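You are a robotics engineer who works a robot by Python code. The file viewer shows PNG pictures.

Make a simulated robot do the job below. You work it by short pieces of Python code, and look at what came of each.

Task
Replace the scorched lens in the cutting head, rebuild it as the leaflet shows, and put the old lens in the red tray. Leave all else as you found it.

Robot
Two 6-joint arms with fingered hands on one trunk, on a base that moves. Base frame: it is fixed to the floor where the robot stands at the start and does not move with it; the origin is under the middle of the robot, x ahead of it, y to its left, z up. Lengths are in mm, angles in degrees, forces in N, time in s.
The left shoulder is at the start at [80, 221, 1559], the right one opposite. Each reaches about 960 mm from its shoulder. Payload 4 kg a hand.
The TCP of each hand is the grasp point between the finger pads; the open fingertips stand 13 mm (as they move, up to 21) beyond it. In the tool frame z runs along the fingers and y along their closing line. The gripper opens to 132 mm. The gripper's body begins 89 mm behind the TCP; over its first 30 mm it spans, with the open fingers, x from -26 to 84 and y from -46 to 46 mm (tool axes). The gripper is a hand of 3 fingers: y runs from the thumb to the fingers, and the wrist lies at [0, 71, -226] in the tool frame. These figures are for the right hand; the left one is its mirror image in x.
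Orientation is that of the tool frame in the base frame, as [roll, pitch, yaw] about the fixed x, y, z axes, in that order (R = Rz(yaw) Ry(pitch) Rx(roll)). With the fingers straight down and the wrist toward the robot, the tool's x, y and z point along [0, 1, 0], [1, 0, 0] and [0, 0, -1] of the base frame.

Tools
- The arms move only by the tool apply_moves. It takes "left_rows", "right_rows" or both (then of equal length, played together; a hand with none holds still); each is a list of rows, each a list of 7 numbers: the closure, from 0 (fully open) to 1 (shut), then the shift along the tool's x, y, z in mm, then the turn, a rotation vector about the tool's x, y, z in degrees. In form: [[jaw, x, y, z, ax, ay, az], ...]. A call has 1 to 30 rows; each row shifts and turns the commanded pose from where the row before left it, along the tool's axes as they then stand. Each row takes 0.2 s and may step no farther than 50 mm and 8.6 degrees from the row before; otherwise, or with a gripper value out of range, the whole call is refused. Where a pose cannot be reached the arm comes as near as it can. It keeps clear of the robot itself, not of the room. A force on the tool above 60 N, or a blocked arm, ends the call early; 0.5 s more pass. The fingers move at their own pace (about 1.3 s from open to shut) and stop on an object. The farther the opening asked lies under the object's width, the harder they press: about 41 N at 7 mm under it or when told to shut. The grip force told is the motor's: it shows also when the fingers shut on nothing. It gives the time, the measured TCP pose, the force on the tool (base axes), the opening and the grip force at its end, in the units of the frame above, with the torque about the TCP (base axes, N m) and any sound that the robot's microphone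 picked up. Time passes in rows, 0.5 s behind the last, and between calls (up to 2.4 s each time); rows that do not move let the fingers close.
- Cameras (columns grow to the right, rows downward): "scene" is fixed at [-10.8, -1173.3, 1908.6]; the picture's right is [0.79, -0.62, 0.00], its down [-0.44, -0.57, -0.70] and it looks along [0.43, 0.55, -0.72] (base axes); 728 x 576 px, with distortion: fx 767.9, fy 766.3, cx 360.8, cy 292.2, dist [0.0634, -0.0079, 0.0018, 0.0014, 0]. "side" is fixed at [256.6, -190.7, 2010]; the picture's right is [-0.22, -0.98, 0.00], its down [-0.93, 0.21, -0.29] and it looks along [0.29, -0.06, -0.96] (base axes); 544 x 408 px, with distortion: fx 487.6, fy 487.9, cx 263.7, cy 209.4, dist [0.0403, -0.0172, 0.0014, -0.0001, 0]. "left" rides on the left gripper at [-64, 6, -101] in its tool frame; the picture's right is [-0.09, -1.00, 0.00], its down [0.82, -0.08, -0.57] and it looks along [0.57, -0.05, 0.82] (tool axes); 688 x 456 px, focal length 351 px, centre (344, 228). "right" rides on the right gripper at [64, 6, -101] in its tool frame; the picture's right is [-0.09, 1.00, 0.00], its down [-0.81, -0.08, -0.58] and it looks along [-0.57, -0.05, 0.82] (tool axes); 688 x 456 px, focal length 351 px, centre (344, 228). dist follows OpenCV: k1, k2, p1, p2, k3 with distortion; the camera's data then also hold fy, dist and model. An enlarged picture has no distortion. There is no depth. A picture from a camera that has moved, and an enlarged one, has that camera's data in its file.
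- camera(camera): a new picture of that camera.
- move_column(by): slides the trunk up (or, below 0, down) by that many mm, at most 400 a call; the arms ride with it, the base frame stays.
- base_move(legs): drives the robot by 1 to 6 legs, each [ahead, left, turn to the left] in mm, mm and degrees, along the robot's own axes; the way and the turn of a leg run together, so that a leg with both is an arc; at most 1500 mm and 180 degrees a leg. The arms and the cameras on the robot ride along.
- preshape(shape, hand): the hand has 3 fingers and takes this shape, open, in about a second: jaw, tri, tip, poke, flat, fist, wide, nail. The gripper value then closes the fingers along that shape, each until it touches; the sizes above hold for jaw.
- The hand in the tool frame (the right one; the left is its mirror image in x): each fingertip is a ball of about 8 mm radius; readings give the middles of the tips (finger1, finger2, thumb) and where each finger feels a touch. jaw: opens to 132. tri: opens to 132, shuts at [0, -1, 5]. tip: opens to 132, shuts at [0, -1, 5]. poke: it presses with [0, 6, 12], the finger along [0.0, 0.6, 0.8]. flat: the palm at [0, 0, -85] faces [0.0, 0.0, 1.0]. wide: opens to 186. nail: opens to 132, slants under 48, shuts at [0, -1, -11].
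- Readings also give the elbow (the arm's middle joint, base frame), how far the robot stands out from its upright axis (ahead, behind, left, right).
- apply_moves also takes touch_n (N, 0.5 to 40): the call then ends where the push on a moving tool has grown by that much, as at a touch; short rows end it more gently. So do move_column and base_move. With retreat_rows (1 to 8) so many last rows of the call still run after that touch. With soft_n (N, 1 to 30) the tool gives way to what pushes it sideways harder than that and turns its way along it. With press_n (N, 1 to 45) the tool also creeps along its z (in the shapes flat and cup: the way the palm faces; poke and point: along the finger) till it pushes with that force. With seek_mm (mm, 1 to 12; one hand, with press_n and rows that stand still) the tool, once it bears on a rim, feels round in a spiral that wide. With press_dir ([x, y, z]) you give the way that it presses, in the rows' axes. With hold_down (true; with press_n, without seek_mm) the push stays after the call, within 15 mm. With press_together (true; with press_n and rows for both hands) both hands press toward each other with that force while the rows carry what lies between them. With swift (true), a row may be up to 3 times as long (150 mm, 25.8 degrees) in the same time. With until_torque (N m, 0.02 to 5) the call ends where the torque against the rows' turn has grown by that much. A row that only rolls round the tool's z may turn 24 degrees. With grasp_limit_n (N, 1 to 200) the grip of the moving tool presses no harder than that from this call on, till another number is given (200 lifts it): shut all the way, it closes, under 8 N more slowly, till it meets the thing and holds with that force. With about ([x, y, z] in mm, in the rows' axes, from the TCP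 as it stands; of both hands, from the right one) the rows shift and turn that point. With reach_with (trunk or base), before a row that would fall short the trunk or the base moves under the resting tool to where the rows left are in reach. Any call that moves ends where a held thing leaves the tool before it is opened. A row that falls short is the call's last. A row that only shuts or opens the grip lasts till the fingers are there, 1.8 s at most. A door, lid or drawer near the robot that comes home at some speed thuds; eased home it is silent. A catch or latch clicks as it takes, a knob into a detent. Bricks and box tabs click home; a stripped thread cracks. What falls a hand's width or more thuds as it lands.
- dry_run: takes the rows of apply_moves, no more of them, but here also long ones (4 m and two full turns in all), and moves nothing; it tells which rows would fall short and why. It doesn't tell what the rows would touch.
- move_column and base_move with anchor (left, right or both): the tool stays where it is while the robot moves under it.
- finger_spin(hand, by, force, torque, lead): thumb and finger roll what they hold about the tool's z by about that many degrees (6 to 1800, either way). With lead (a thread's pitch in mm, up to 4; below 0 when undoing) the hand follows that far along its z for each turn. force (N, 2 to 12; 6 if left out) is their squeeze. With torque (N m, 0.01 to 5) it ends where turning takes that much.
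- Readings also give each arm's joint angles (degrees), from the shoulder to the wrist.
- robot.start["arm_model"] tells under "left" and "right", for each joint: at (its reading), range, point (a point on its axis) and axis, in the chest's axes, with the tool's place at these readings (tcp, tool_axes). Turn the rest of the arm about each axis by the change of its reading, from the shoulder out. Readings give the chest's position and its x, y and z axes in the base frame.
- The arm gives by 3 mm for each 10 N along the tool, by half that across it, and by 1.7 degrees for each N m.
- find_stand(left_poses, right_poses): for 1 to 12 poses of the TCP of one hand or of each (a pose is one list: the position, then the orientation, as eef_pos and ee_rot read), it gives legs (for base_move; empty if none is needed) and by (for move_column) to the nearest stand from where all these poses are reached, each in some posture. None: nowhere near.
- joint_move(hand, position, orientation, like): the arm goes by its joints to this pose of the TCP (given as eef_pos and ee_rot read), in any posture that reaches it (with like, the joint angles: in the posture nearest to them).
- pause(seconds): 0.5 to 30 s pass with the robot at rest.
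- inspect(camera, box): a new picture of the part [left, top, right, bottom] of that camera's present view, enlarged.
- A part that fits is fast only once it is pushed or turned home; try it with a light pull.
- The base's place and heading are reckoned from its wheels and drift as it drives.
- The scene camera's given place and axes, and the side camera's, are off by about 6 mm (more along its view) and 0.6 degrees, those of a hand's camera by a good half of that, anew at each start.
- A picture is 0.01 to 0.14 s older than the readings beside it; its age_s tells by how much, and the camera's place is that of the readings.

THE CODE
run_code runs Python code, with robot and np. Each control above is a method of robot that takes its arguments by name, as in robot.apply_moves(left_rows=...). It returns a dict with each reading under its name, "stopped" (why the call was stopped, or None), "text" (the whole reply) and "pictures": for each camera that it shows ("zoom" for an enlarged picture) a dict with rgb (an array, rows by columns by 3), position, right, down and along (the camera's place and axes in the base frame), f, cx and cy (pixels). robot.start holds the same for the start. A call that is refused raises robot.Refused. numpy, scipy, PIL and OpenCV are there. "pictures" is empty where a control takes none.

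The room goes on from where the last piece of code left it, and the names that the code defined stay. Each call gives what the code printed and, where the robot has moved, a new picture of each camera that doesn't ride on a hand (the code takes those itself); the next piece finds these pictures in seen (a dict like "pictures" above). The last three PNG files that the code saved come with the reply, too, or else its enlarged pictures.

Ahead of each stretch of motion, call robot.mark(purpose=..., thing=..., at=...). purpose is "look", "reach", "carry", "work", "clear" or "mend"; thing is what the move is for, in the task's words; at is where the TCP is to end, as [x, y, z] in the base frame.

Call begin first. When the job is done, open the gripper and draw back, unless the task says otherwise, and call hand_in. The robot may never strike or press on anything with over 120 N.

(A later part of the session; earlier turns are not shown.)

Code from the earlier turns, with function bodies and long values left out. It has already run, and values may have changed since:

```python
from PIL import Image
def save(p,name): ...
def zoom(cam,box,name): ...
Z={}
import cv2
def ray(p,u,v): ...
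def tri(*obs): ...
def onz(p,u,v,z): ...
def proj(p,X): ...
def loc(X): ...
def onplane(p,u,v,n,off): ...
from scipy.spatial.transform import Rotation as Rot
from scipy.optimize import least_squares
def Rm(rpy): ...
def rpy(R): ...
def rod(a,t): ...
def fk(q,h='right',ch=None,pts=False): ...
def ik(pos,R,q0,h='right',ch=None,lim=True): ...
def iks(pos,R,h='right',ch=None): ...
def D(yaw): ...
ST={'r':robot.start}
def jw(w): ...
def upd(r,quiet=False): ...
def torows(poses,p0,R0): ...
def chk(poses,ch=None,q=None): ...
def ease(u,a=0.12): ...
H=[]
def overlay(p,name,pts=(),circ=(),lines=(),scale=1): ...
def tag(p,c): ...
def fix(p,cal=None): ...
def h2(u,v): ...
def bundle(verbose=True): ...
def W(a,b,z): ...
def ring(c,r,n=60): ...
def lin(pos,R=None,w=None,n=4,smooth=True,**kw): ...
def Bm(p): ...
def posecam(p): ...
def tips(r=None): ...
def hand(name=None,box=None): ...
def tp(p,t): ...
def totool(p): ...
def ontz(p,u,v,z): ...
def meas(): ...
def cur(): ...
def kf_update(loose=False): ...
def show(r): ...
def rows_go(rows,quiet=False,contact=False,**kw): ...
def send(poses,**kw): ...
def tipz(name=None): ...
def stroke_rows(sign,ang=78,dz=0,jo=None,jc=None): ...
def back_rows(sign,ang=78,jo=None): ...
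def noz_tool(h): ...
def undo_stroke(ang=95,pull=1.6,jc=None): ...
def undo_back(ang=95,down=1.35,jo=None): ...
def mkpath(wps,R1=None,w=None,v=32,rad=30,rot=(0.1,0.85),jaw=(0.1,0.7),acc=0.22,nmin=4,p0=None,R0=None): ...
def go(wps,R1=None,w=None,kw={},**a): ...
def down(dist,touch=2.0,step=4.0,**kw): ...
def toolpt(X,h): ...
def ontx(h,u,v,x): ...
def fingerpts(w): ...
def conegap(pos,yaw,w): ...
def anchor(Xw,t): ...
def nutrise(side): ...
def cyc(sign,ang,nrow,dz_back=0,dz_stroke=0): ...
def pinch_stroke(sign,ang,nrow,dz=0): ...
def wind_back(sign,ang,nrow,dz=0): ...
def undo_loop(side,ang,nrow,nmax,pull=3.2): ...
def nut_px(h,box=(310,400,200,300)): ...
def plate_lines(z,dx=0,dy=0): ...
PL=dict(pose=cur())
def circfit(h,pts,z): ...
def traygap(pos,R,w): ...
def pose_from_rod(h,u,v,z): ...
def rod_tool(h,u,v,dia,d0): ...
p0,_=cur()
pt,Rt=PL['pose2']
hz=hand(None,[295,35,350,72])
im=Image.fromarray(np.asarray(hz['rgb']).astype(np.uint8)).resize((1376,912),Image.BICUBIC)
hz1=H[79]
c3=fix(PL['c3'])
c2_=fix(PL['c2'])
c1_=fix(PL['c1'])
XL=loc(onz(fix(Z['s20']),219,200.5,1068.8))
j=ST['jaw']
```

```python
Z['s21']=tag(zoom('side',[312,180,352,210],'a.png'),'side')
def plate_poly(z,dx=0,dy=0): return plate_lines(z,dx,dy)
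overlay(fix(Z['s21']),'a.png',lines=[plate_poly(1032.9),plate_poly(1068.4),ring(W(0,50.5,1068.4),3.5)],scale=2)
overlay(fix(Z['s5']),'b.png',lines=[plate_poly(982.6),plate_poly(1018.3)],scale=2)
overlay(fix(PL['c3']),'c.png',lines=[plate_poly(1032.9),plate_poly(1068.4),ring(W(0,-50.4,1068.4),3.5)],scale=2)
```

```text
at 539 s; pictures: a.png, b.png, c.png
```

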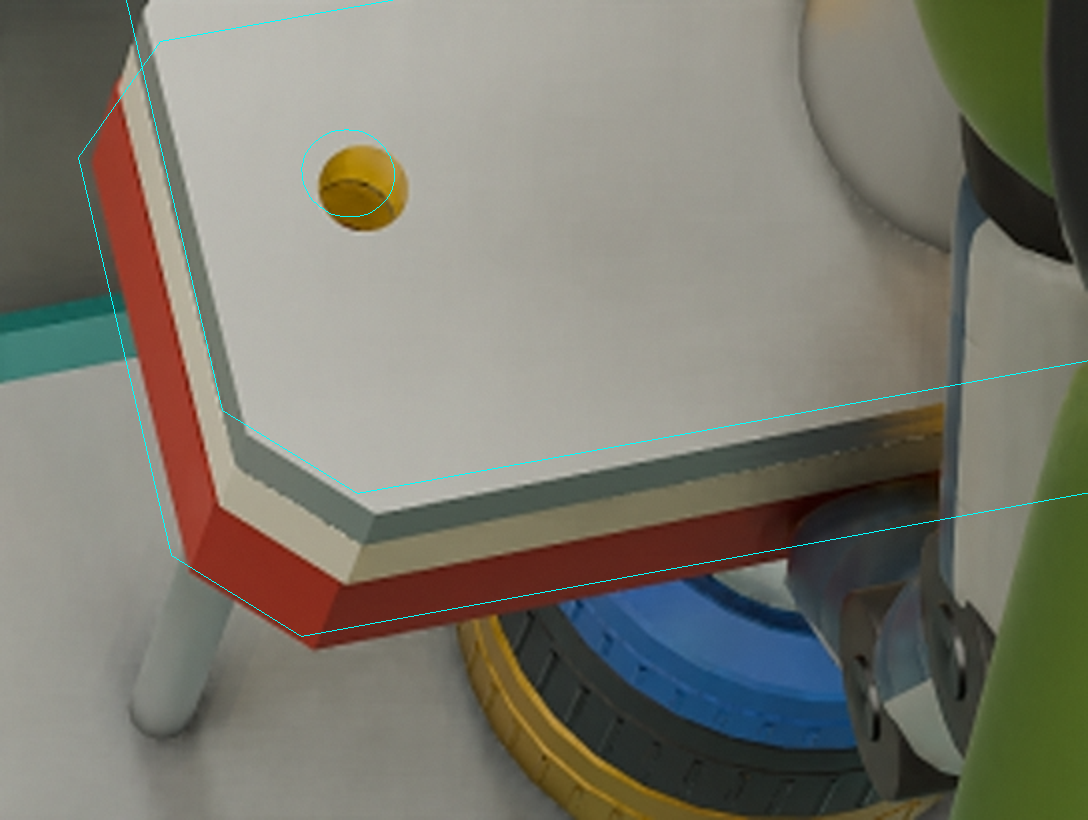

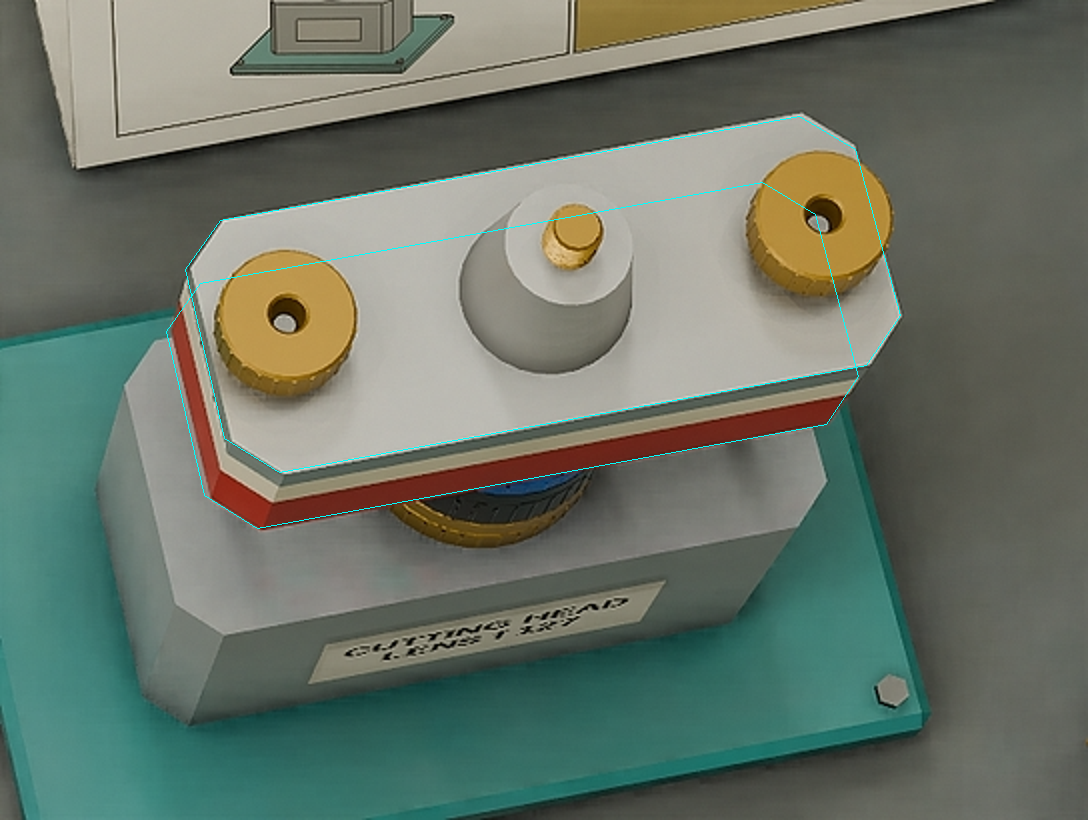

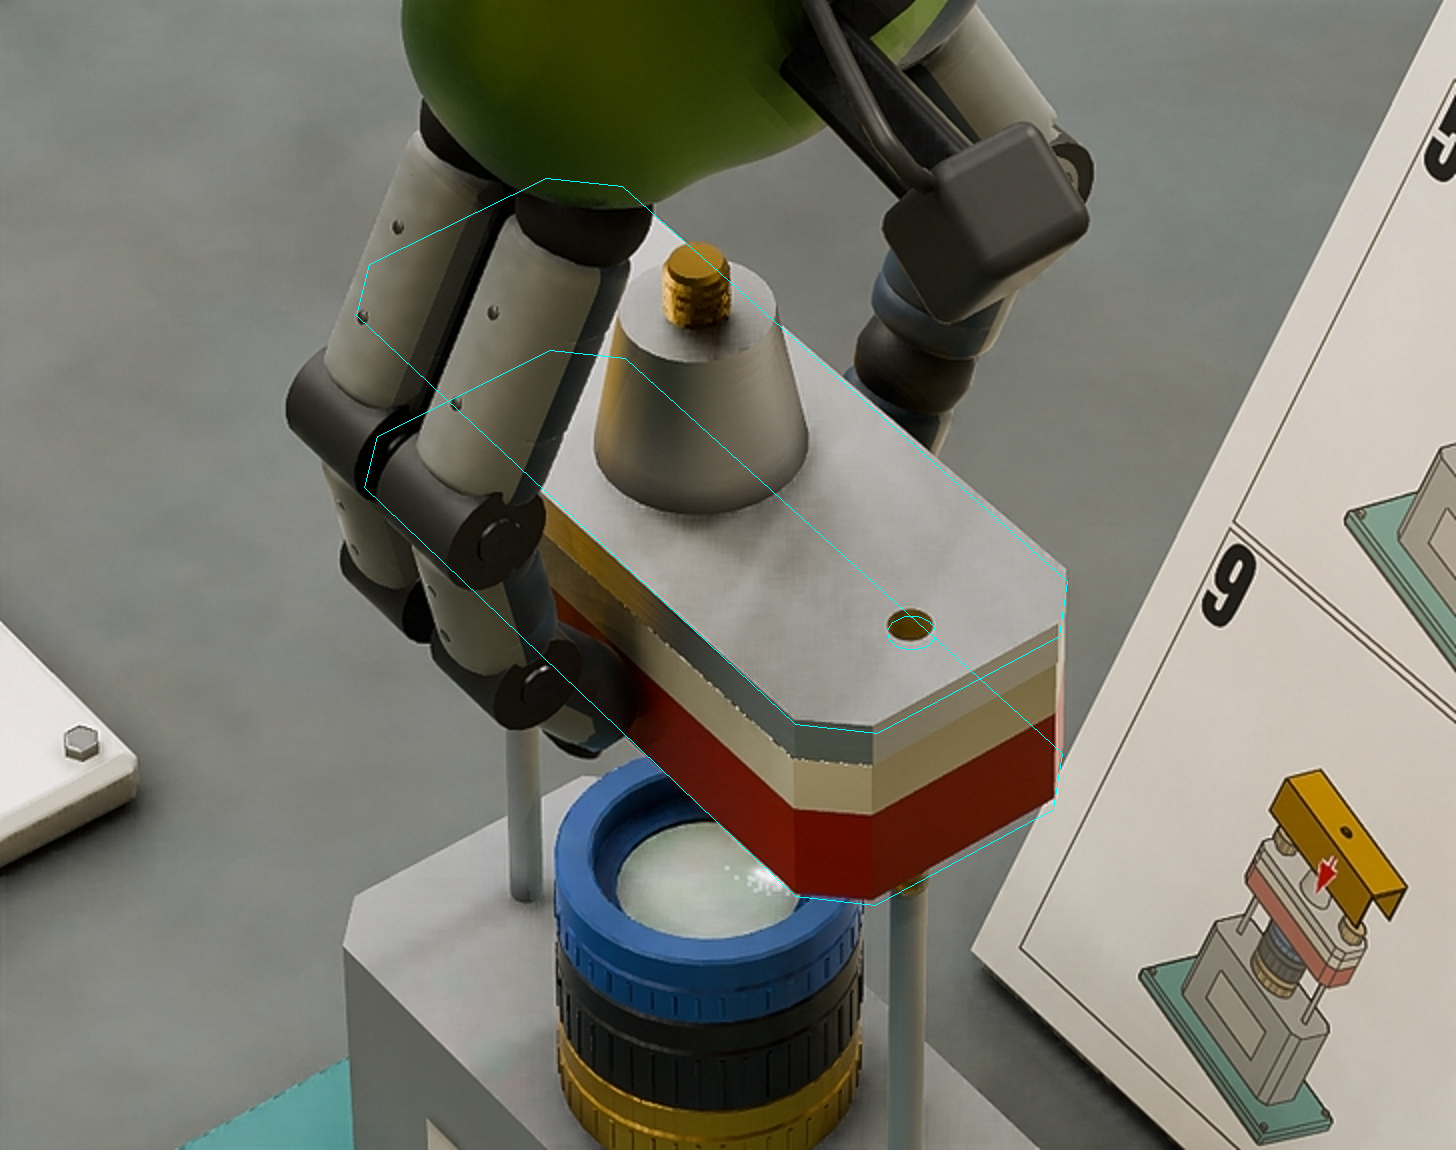

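```python
j=ST['jaw']
r=rows_go([[j,0,-0.75,2.5,0,0,0.7]])
Z['s21']=tag(zoom('side',[312,180,352,210],'a.png'),'side')
zb=1031.6
overlay(fix(Z['s21']),'a.png',lines=[plate_poly(zb),plate_poly(zb+35.6),ring(W(0,50.5,zb+35.6),3.5)],scale=2)
hz=hand('b.png',[260,10,380,110])
PL['c3']=tag(zoom('scene',[315,205,415,310],'c.png'),'scene')
overlay(fix(PL['c3']),'c.png',lines=[plate_poly(zb),plate_poly(zb+35.6),ring(W(0,-50.4,zb+35.6),3.5)],scale=2)
```

```text
t 539.3 pos [556.6, -437.7, 1044.5] rot [179.6, -0.1, -91.7] F [1.0, 0.8, -5.4]  T [0.02, -0.02, 0.0] w 44.6 g 32.1
   tips [[11.9, 31.3, 5.1], [-11.5, 30.7, 5.6], [0.3, -29.8, 2.7]] touch [[12.0, 26.2, 5.6], [-12.0, 25.6, 4.7], [-0.2, -23.9, 3.3]] q [27.8, 11.9, 0.0, 92.5, 17.5, -68.5, 152.8] chest z 1582.4
   est [ 556.6 -437.1 1044.2] [179.83, -0.09, -91.99] innov [ 0.2 -0.2  0. ] [-0.01, 0.32, 0.25]
H 81 b.png
at 539 s; pictures: scene, side, a.png, b.png, c.png
```

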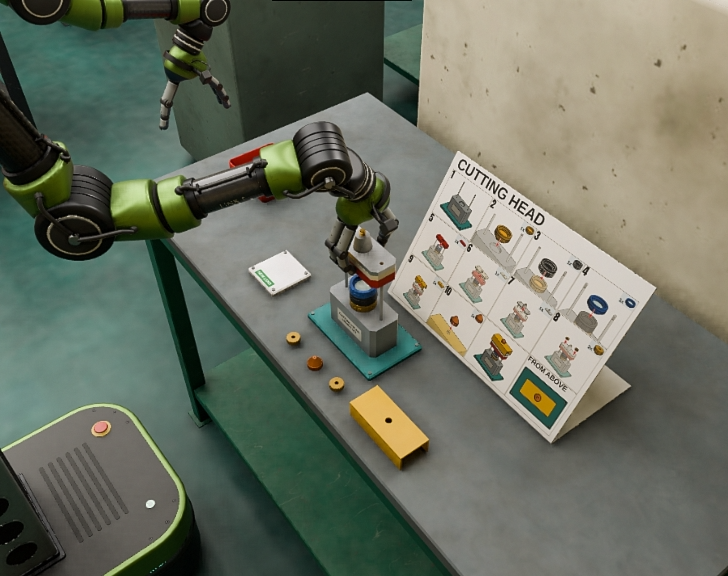

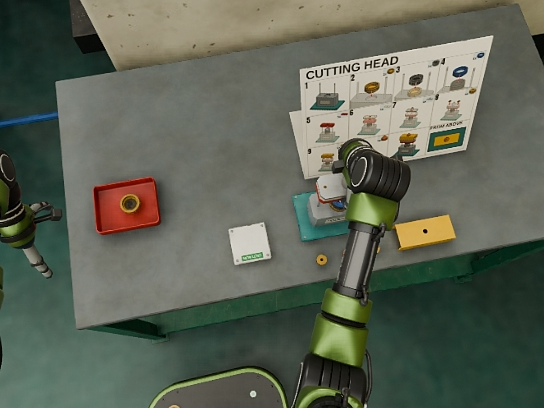

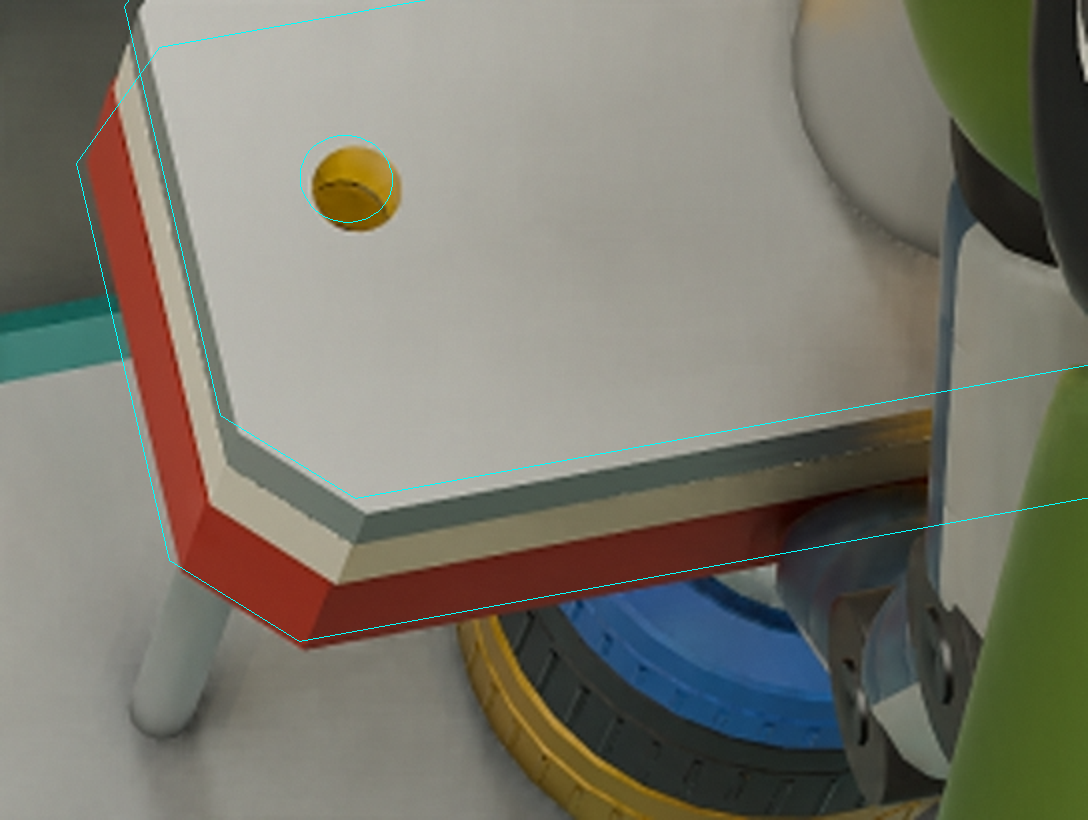

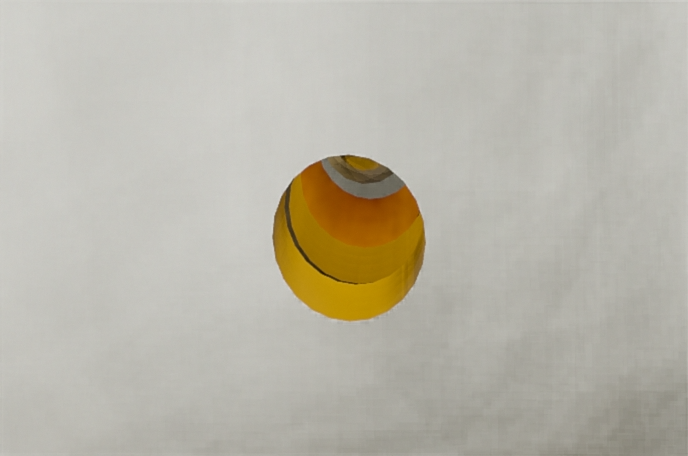

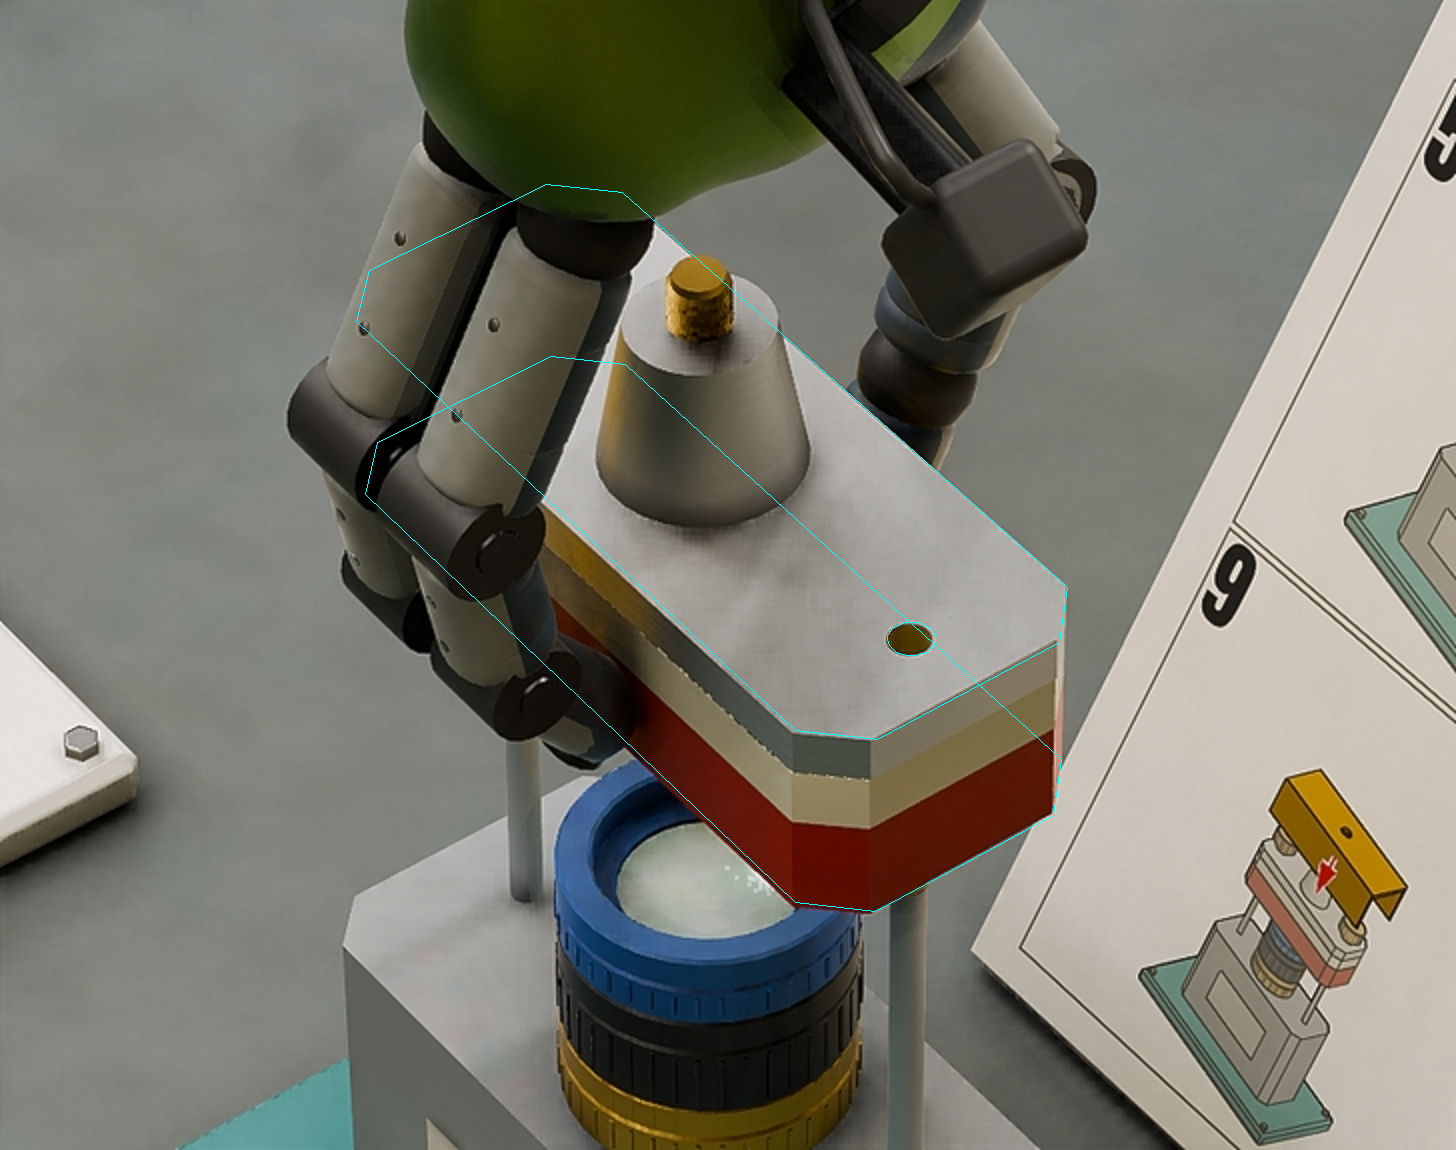

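```python
r=rows_go([[j,0,-0.3,2.0,0,0,0.15]]+[[j,0,0,2.0,0,0,0]]*7,touch_n=4)
h=hand('a.png');PL['c4']=tag(zoom('scene',[315,205,415,310],'c.png'),'scene')
```

```text
t 541.4 pos [556.8, -437.2, 1029.8] rot [-180.0, -0.4, -92.4] F [0.7, -1.2, -2.6]  T [0.04, 0.0, 0.04] w 44.6 g 32.0
   tips [[11.9, 31.3, 5.1], [-11.5, 30.7, 5.6], [0.3, -29.8, 2.7]] touch [[11.2, 26.3, 4.7], [-11.8, 26.5, 5.5], [-0.1, -23.9, 3.2]] q [27.7, 11.4, 0.0, 90.7, 17.4, -65.6, 152.5] chest z 1582.4
   est [ 556.7 -437.1 1028.6] [179.87, -0.15, -92.19] innov [-0.8  0.4  1.5] [-0.27, -0.14, -0.23]
H 82 a.png
at 541 s; pictures: scene, side, a.png, c.png
```

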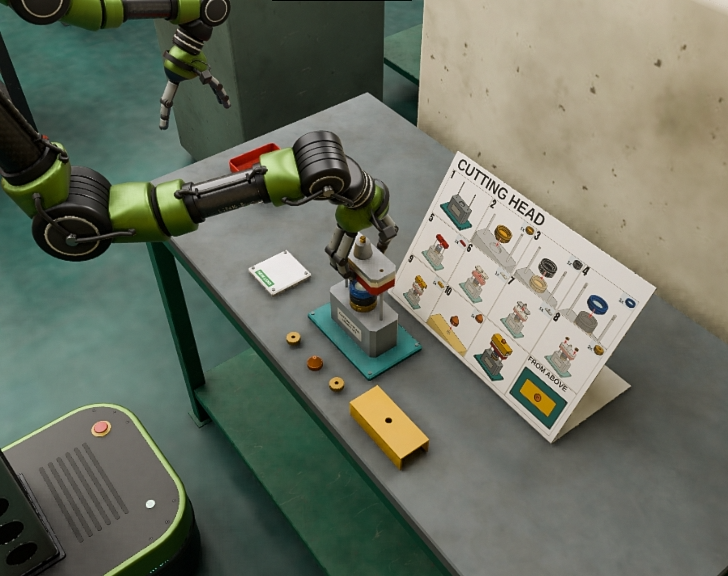

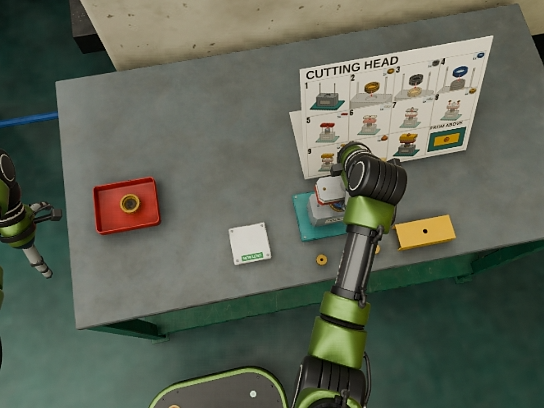

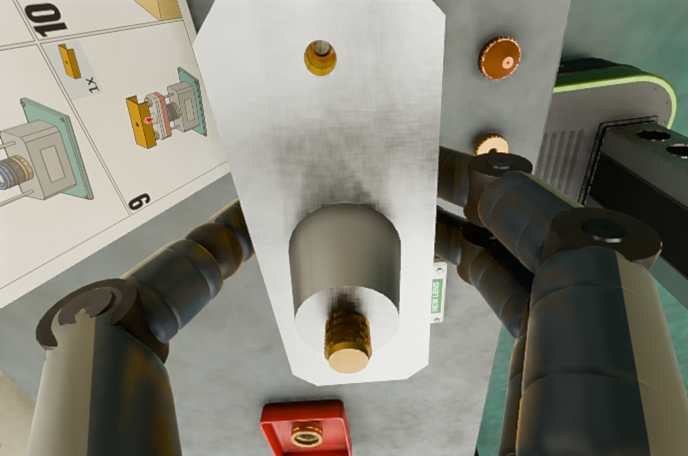

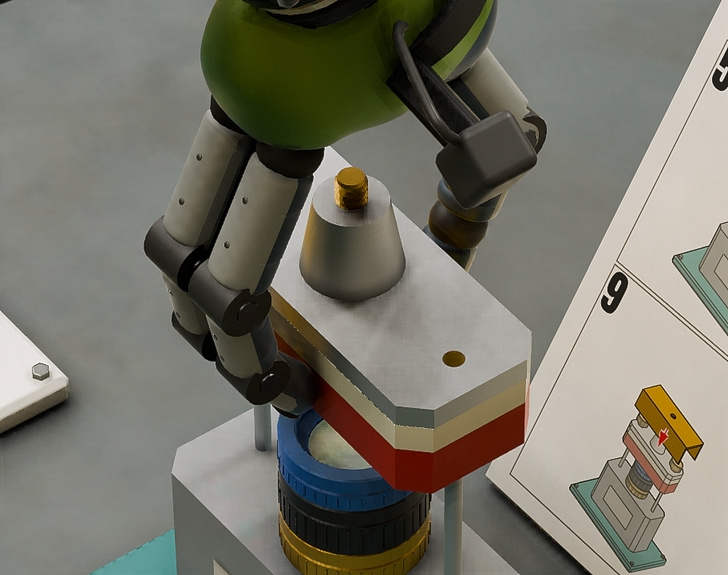

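```python
Z['s21']=tag(zoom('side',[312,180,352,210],'b.png'),'side')
XL=onz(fix(Z['s21']),0,0,1000)
r=rows_go([[j,0,0,2.0,0,0,0]]*9,touch_n=6)
h=hand('a.png');PL['c4']=tag(zoom('scene',[315,205,415,310],'c.png'),'scene')
```

```text
t 542.9 pos [557.4, -435.7, 1024.9] rot [179.7, -0.1, -92.2] F [-1.4, 0.0, -4.7]  T [-0.01, 0.01, 0.09] w 44.9 g 31.7
   tips [[11.9, 31.3, 5.1], [-11.5, 30.7, 5.6], [0.3, -29.8, 2.7]] touch [[11.0, 25.8, 4.4], [-12.8, 25.8, 5.8], [0.0, -23.9, 3.2]] q [27.8, 11.6, 0.0, 89.8, 17.7, -65.3, 152.1] chest z 1582.3
   STOP stopped in row 5 (right hand): the force on the tool changed by as much as was asked; the commanded pose now lies on the row's line, as far along as the tool got
   est [ 556.5 -436.8 1024.3] [179.83, -0.14, -92.18] innov [-0.3  0.6 13.9] [0.07, 0.17, 0.07]
H 83 a.png
at 543 s; pictures: scene, side, b.png, a.png, c.png
```

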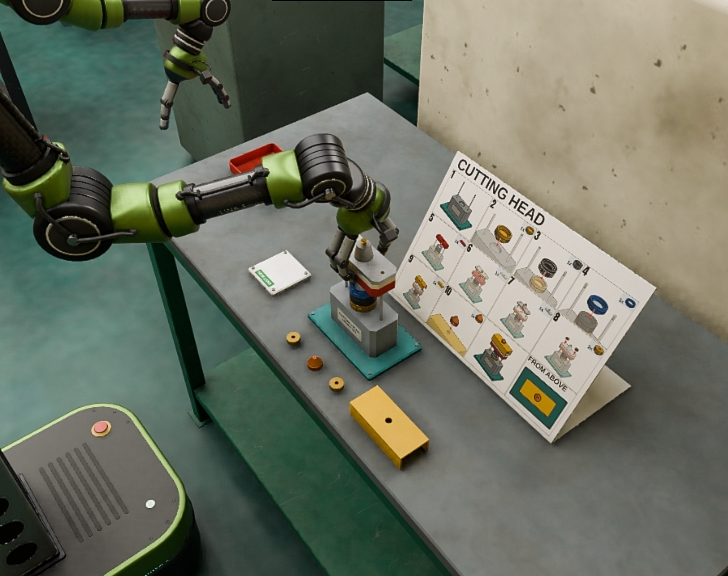

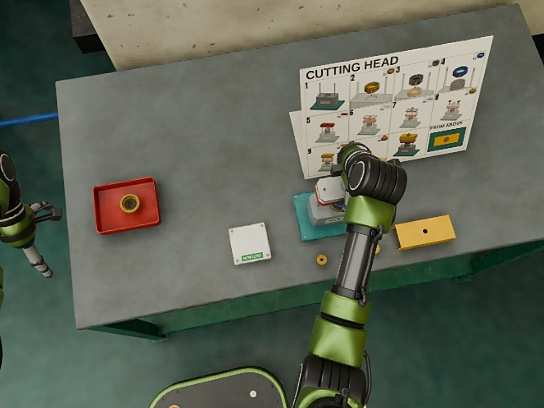

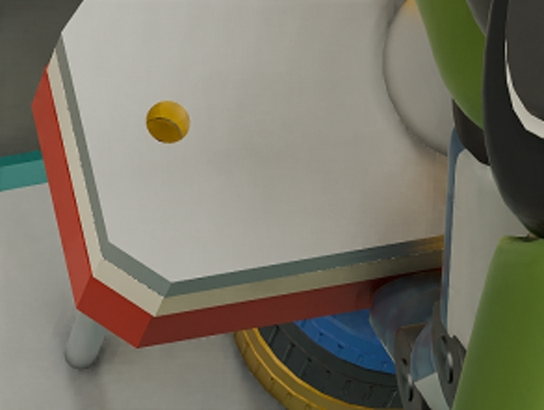

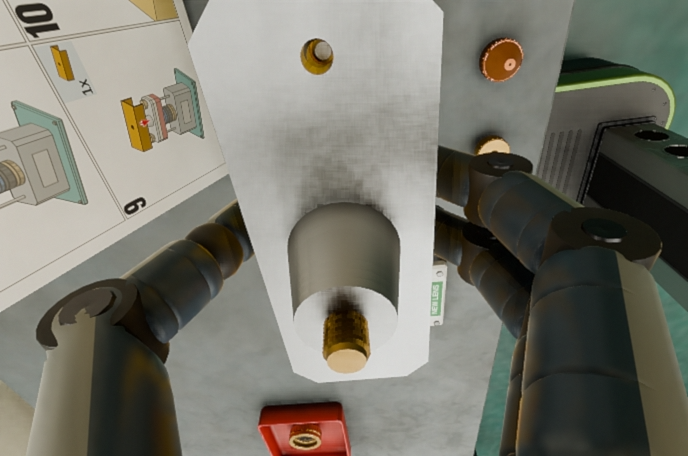

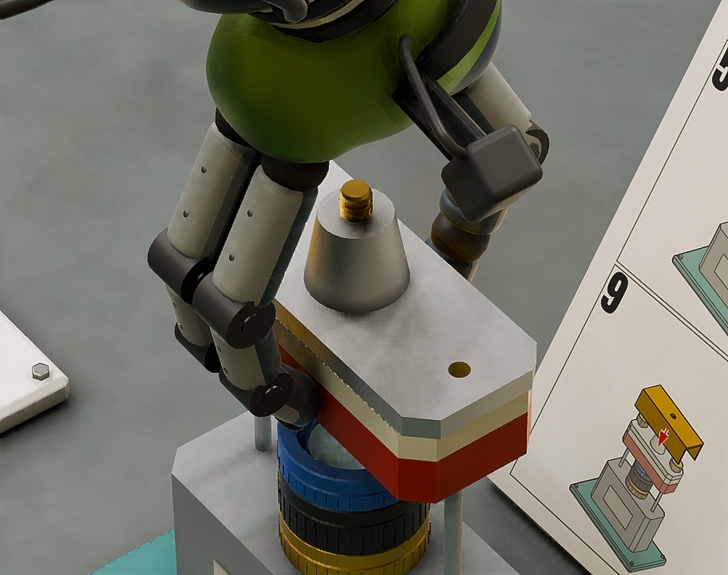

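```python
# grey plate features: tool-like plate frame (x toward right end, y toward robot, z down), origin at plate top centre
FEAT={'holeR':(50.45,0,0),'stud':(0,0,-36),'cR_far':(55.5,-25,0),'cR_near':(55.5,25,0),'cL_far1':(-55.5,-25,0),'cL_far2':(-64,-16.7,0),'cL_near2':(-64,16.7,0),'cL_near1':(-55.5,25,0)}
def refine(h,u,v):
    g=cv2.cvtColor(np.asarray(h['rgb']).astype(np.uint8),cv2.COLOR_RGB2GRAY)
    return cv2.cornerSubPix(g,np.array([[[u,v]]],np.float32),(4,4),(-1,-1),(3,30,0.01))[0,0]
def pnp(h,obs):
    q=totool(h)
    def f(x):
        R=Rot.from_rotvec(np.radians(x[3:])).as_matrix()
        return np.concatenate([proj(q,x[:3]+R@np.array(FEAT[k]))-np.array(uv) for k,uv in obs.items()])
    s=least_squares(f,[0,0,-22,0,0,0]);print(np.round(s.x,2).tolist(),'rms',round(float(np.sqrt(np.mean(s.fun**2))),2));return s.x
pnp(PL['h0'],{'holeR':(317,60.5),'stud':(344,363.5),'cR_far':(189,48),'cR_near':(444,18),'cL_far1':(290,374),'cL_far2':(315,383),'cL_near2':(403,377),'cL_near1':(425,363)})
pnp(H[78],{'holeR':(321,61.5),'stud':(349.5,365.5),'cR_far':(192,49),'cR_near':(448,19),'cL_far1':(293,374),'cL_far2':(318,382),'cL_near2':(406,376),'cL_near1':(428,362)})
pnp(H[82],{'holeR':(320,57.5),'stud':(348,361.5),'cR_far':(193,45),'cR_near':(445,15),'cL_far1':(292,376),'cL_far2':(317,385),'cL_near2':(406,379),'cL_near1':(428,365)})
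pnp(H[83],{'holeR':(317,56),'stud':(346.5,361),'cR_far':(188,42),'cR_near':(443,11),'cL_far1':(293,373),'cL_far2':(318,382),'cL_near2':(406,376),'cL_near1':(428,362)})
hz=hand('a.png',[275,20,365,90]);Z['s22']=tag(zoom('side',[312,180,352,210],'b.png'),'side')
zb=1010.8
overlay(fix(Z['s22']),'b.png',lines=[plate_poly(zb),plate_poly(zb+35.6),ring(W(0,50.5,zb+35.6),3.5)],scale=2)
overlay(fix(PL['c4']),'c.png',lines=[plate_poly(zb),plate_poly(zb+35.6),ring(W(0,-50.4,zb+35.6),3.5)],scale=2)
```

```text
[1.3, 0.2, -23.47, 0.76, -0.25, -0.4] rms 0.98
[1.11, 1.13, -23.6, 0.96, 0.21, -0.58] rms 0.97
[1.67, 0.93, -23.58, 0.9, -1.25, -0.57] rms 0.83
[2.28, 0.72, -23.54, 0.74, -0.46, -0.95] rms 0.69
H 84 a.png
at 543 s; pictures: a.png, b.png, c.png
```

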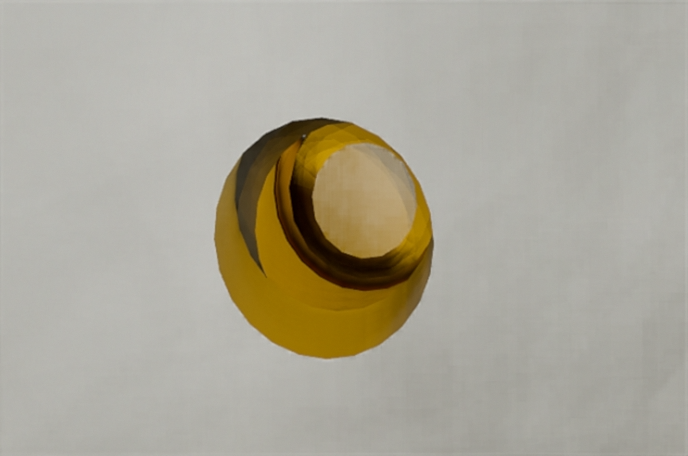

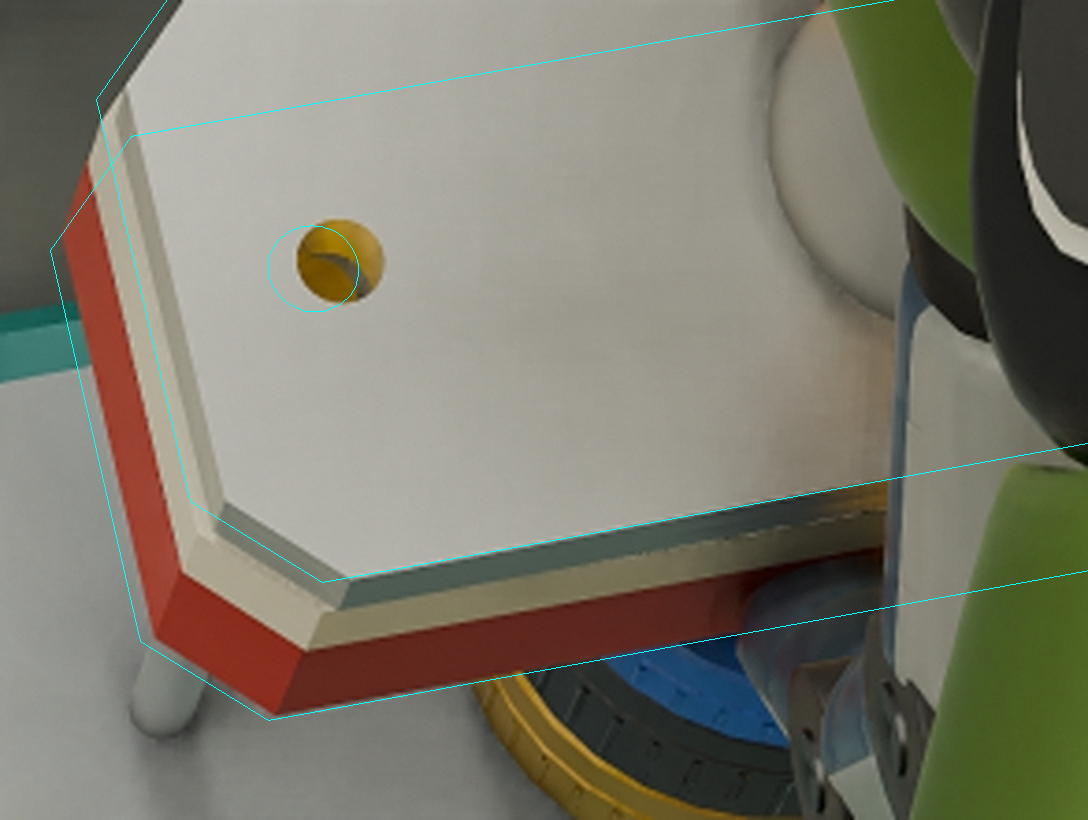

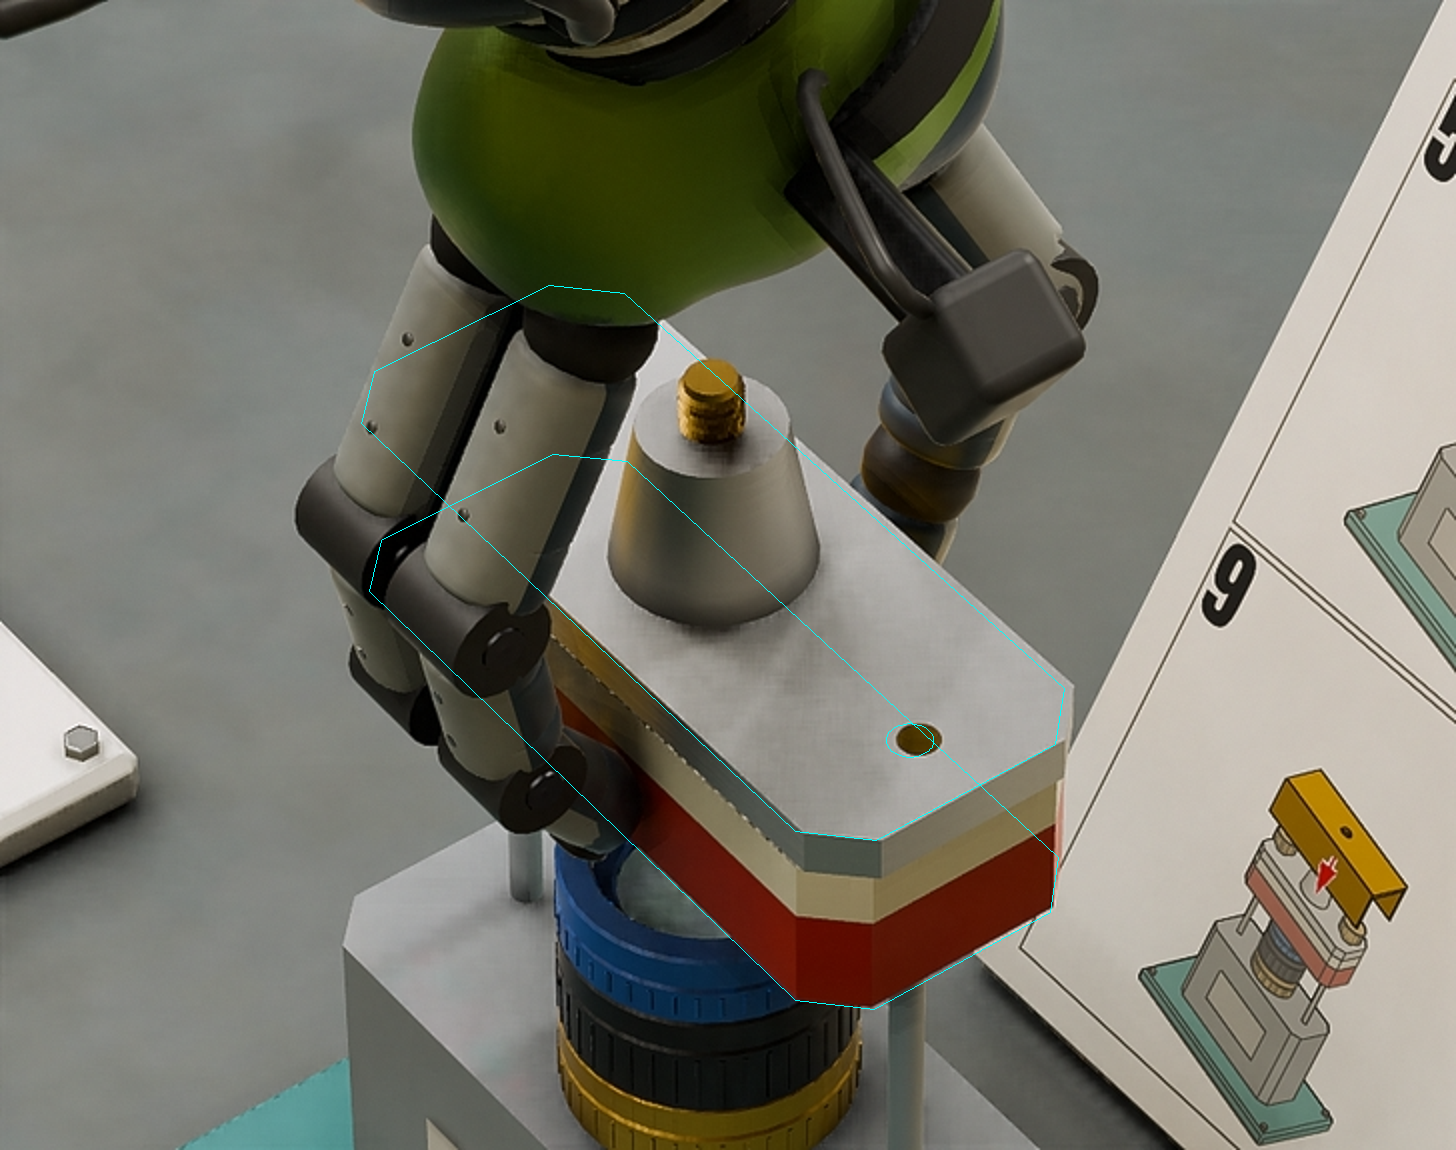

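```python
hz=H[84]
g,gr=circfit(hz,[(215,235),(434,245),(325,118),(330,358),(247,320),(405,322)],-22.6)
rd,rr=circfit(hz,[(314,200),(416,200),(362,143),(364,257)],-4.0)
print('grey hole',g,gr,'rod',rd,rr,'diff',rd-g)
print(ST['r']['right_wrist_force'],ST['r']['right_torque'])
r=rows_go([[j,-1.3,0.8,0.5,0,0,-0.4],[j,0,0,1.5,0,0,0],[j,0,0,1.5,0,0,0],[j,0,0,0,0,0,0],[j,0,0,0,0,0,0]],contact=True)
hz=hand('a.png',[275,20,365,90]);Z['s22']=tag(zoom('side',[312,180,352,210],'b.png'),'side')
zb=1007.3
overlay(fix(Z['s22']),'b.png',lines=[plate_poly(zb),plate_poly(zb+35.6),ring(W(0,50.5,zb+35.6),3.5)],scale=2)
PL['c4']=tag(zoom('scene',[315,205,415,310],'c.png'),'scene')
overlay(fix(PL['c4']),'c.png',lines=[plate_poly(zb),plate_poly(zb+35.6),ring(W(0,-50.4,zb+35.6),3.5)],scale=2)
```

```text
grey hole [ 52.3  -0.2 -22.6] 3.4361476392313848 rod [50.8 -0.  -4. ] 1.9714574943080698 diff [-1.6  0.2 18.6]
[-1.4, 0.0, -4.7] [-0.01, 0.01, 0.09]
t 544.0 pos [555.3, -436.3, 1022.9] rot [179.8, -0.1, -91.7] F [0.3, -1.1, -4.7] [0.41, -1.61, -4.58] T [-0.02, 0.01, -0.05] w 44.9 g 32.0
   tips [[11.9, 31.3, 5.1], [-11.5, 30.7, 5.6], [0.3, -29.8, 2.7]] touch [[11.6, 26.0, 5.5], [-11.3, 26.0, 5.3], [-0.5, -23.5, 2.4]] q [27.7, 11.3, 0.0, 89.6, 18.0, -65.0, 151.6] chest z 1582.4
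   est [ 555.7 -435.5 1020.8] [179.83, -0.14, -91.78] innov [-0.1 -1.1  1.8] [0.06, 0.03, 0.04]
H 85 a.png
at 544 s; pictures: scene, side, a.png, b.png, c.png
```

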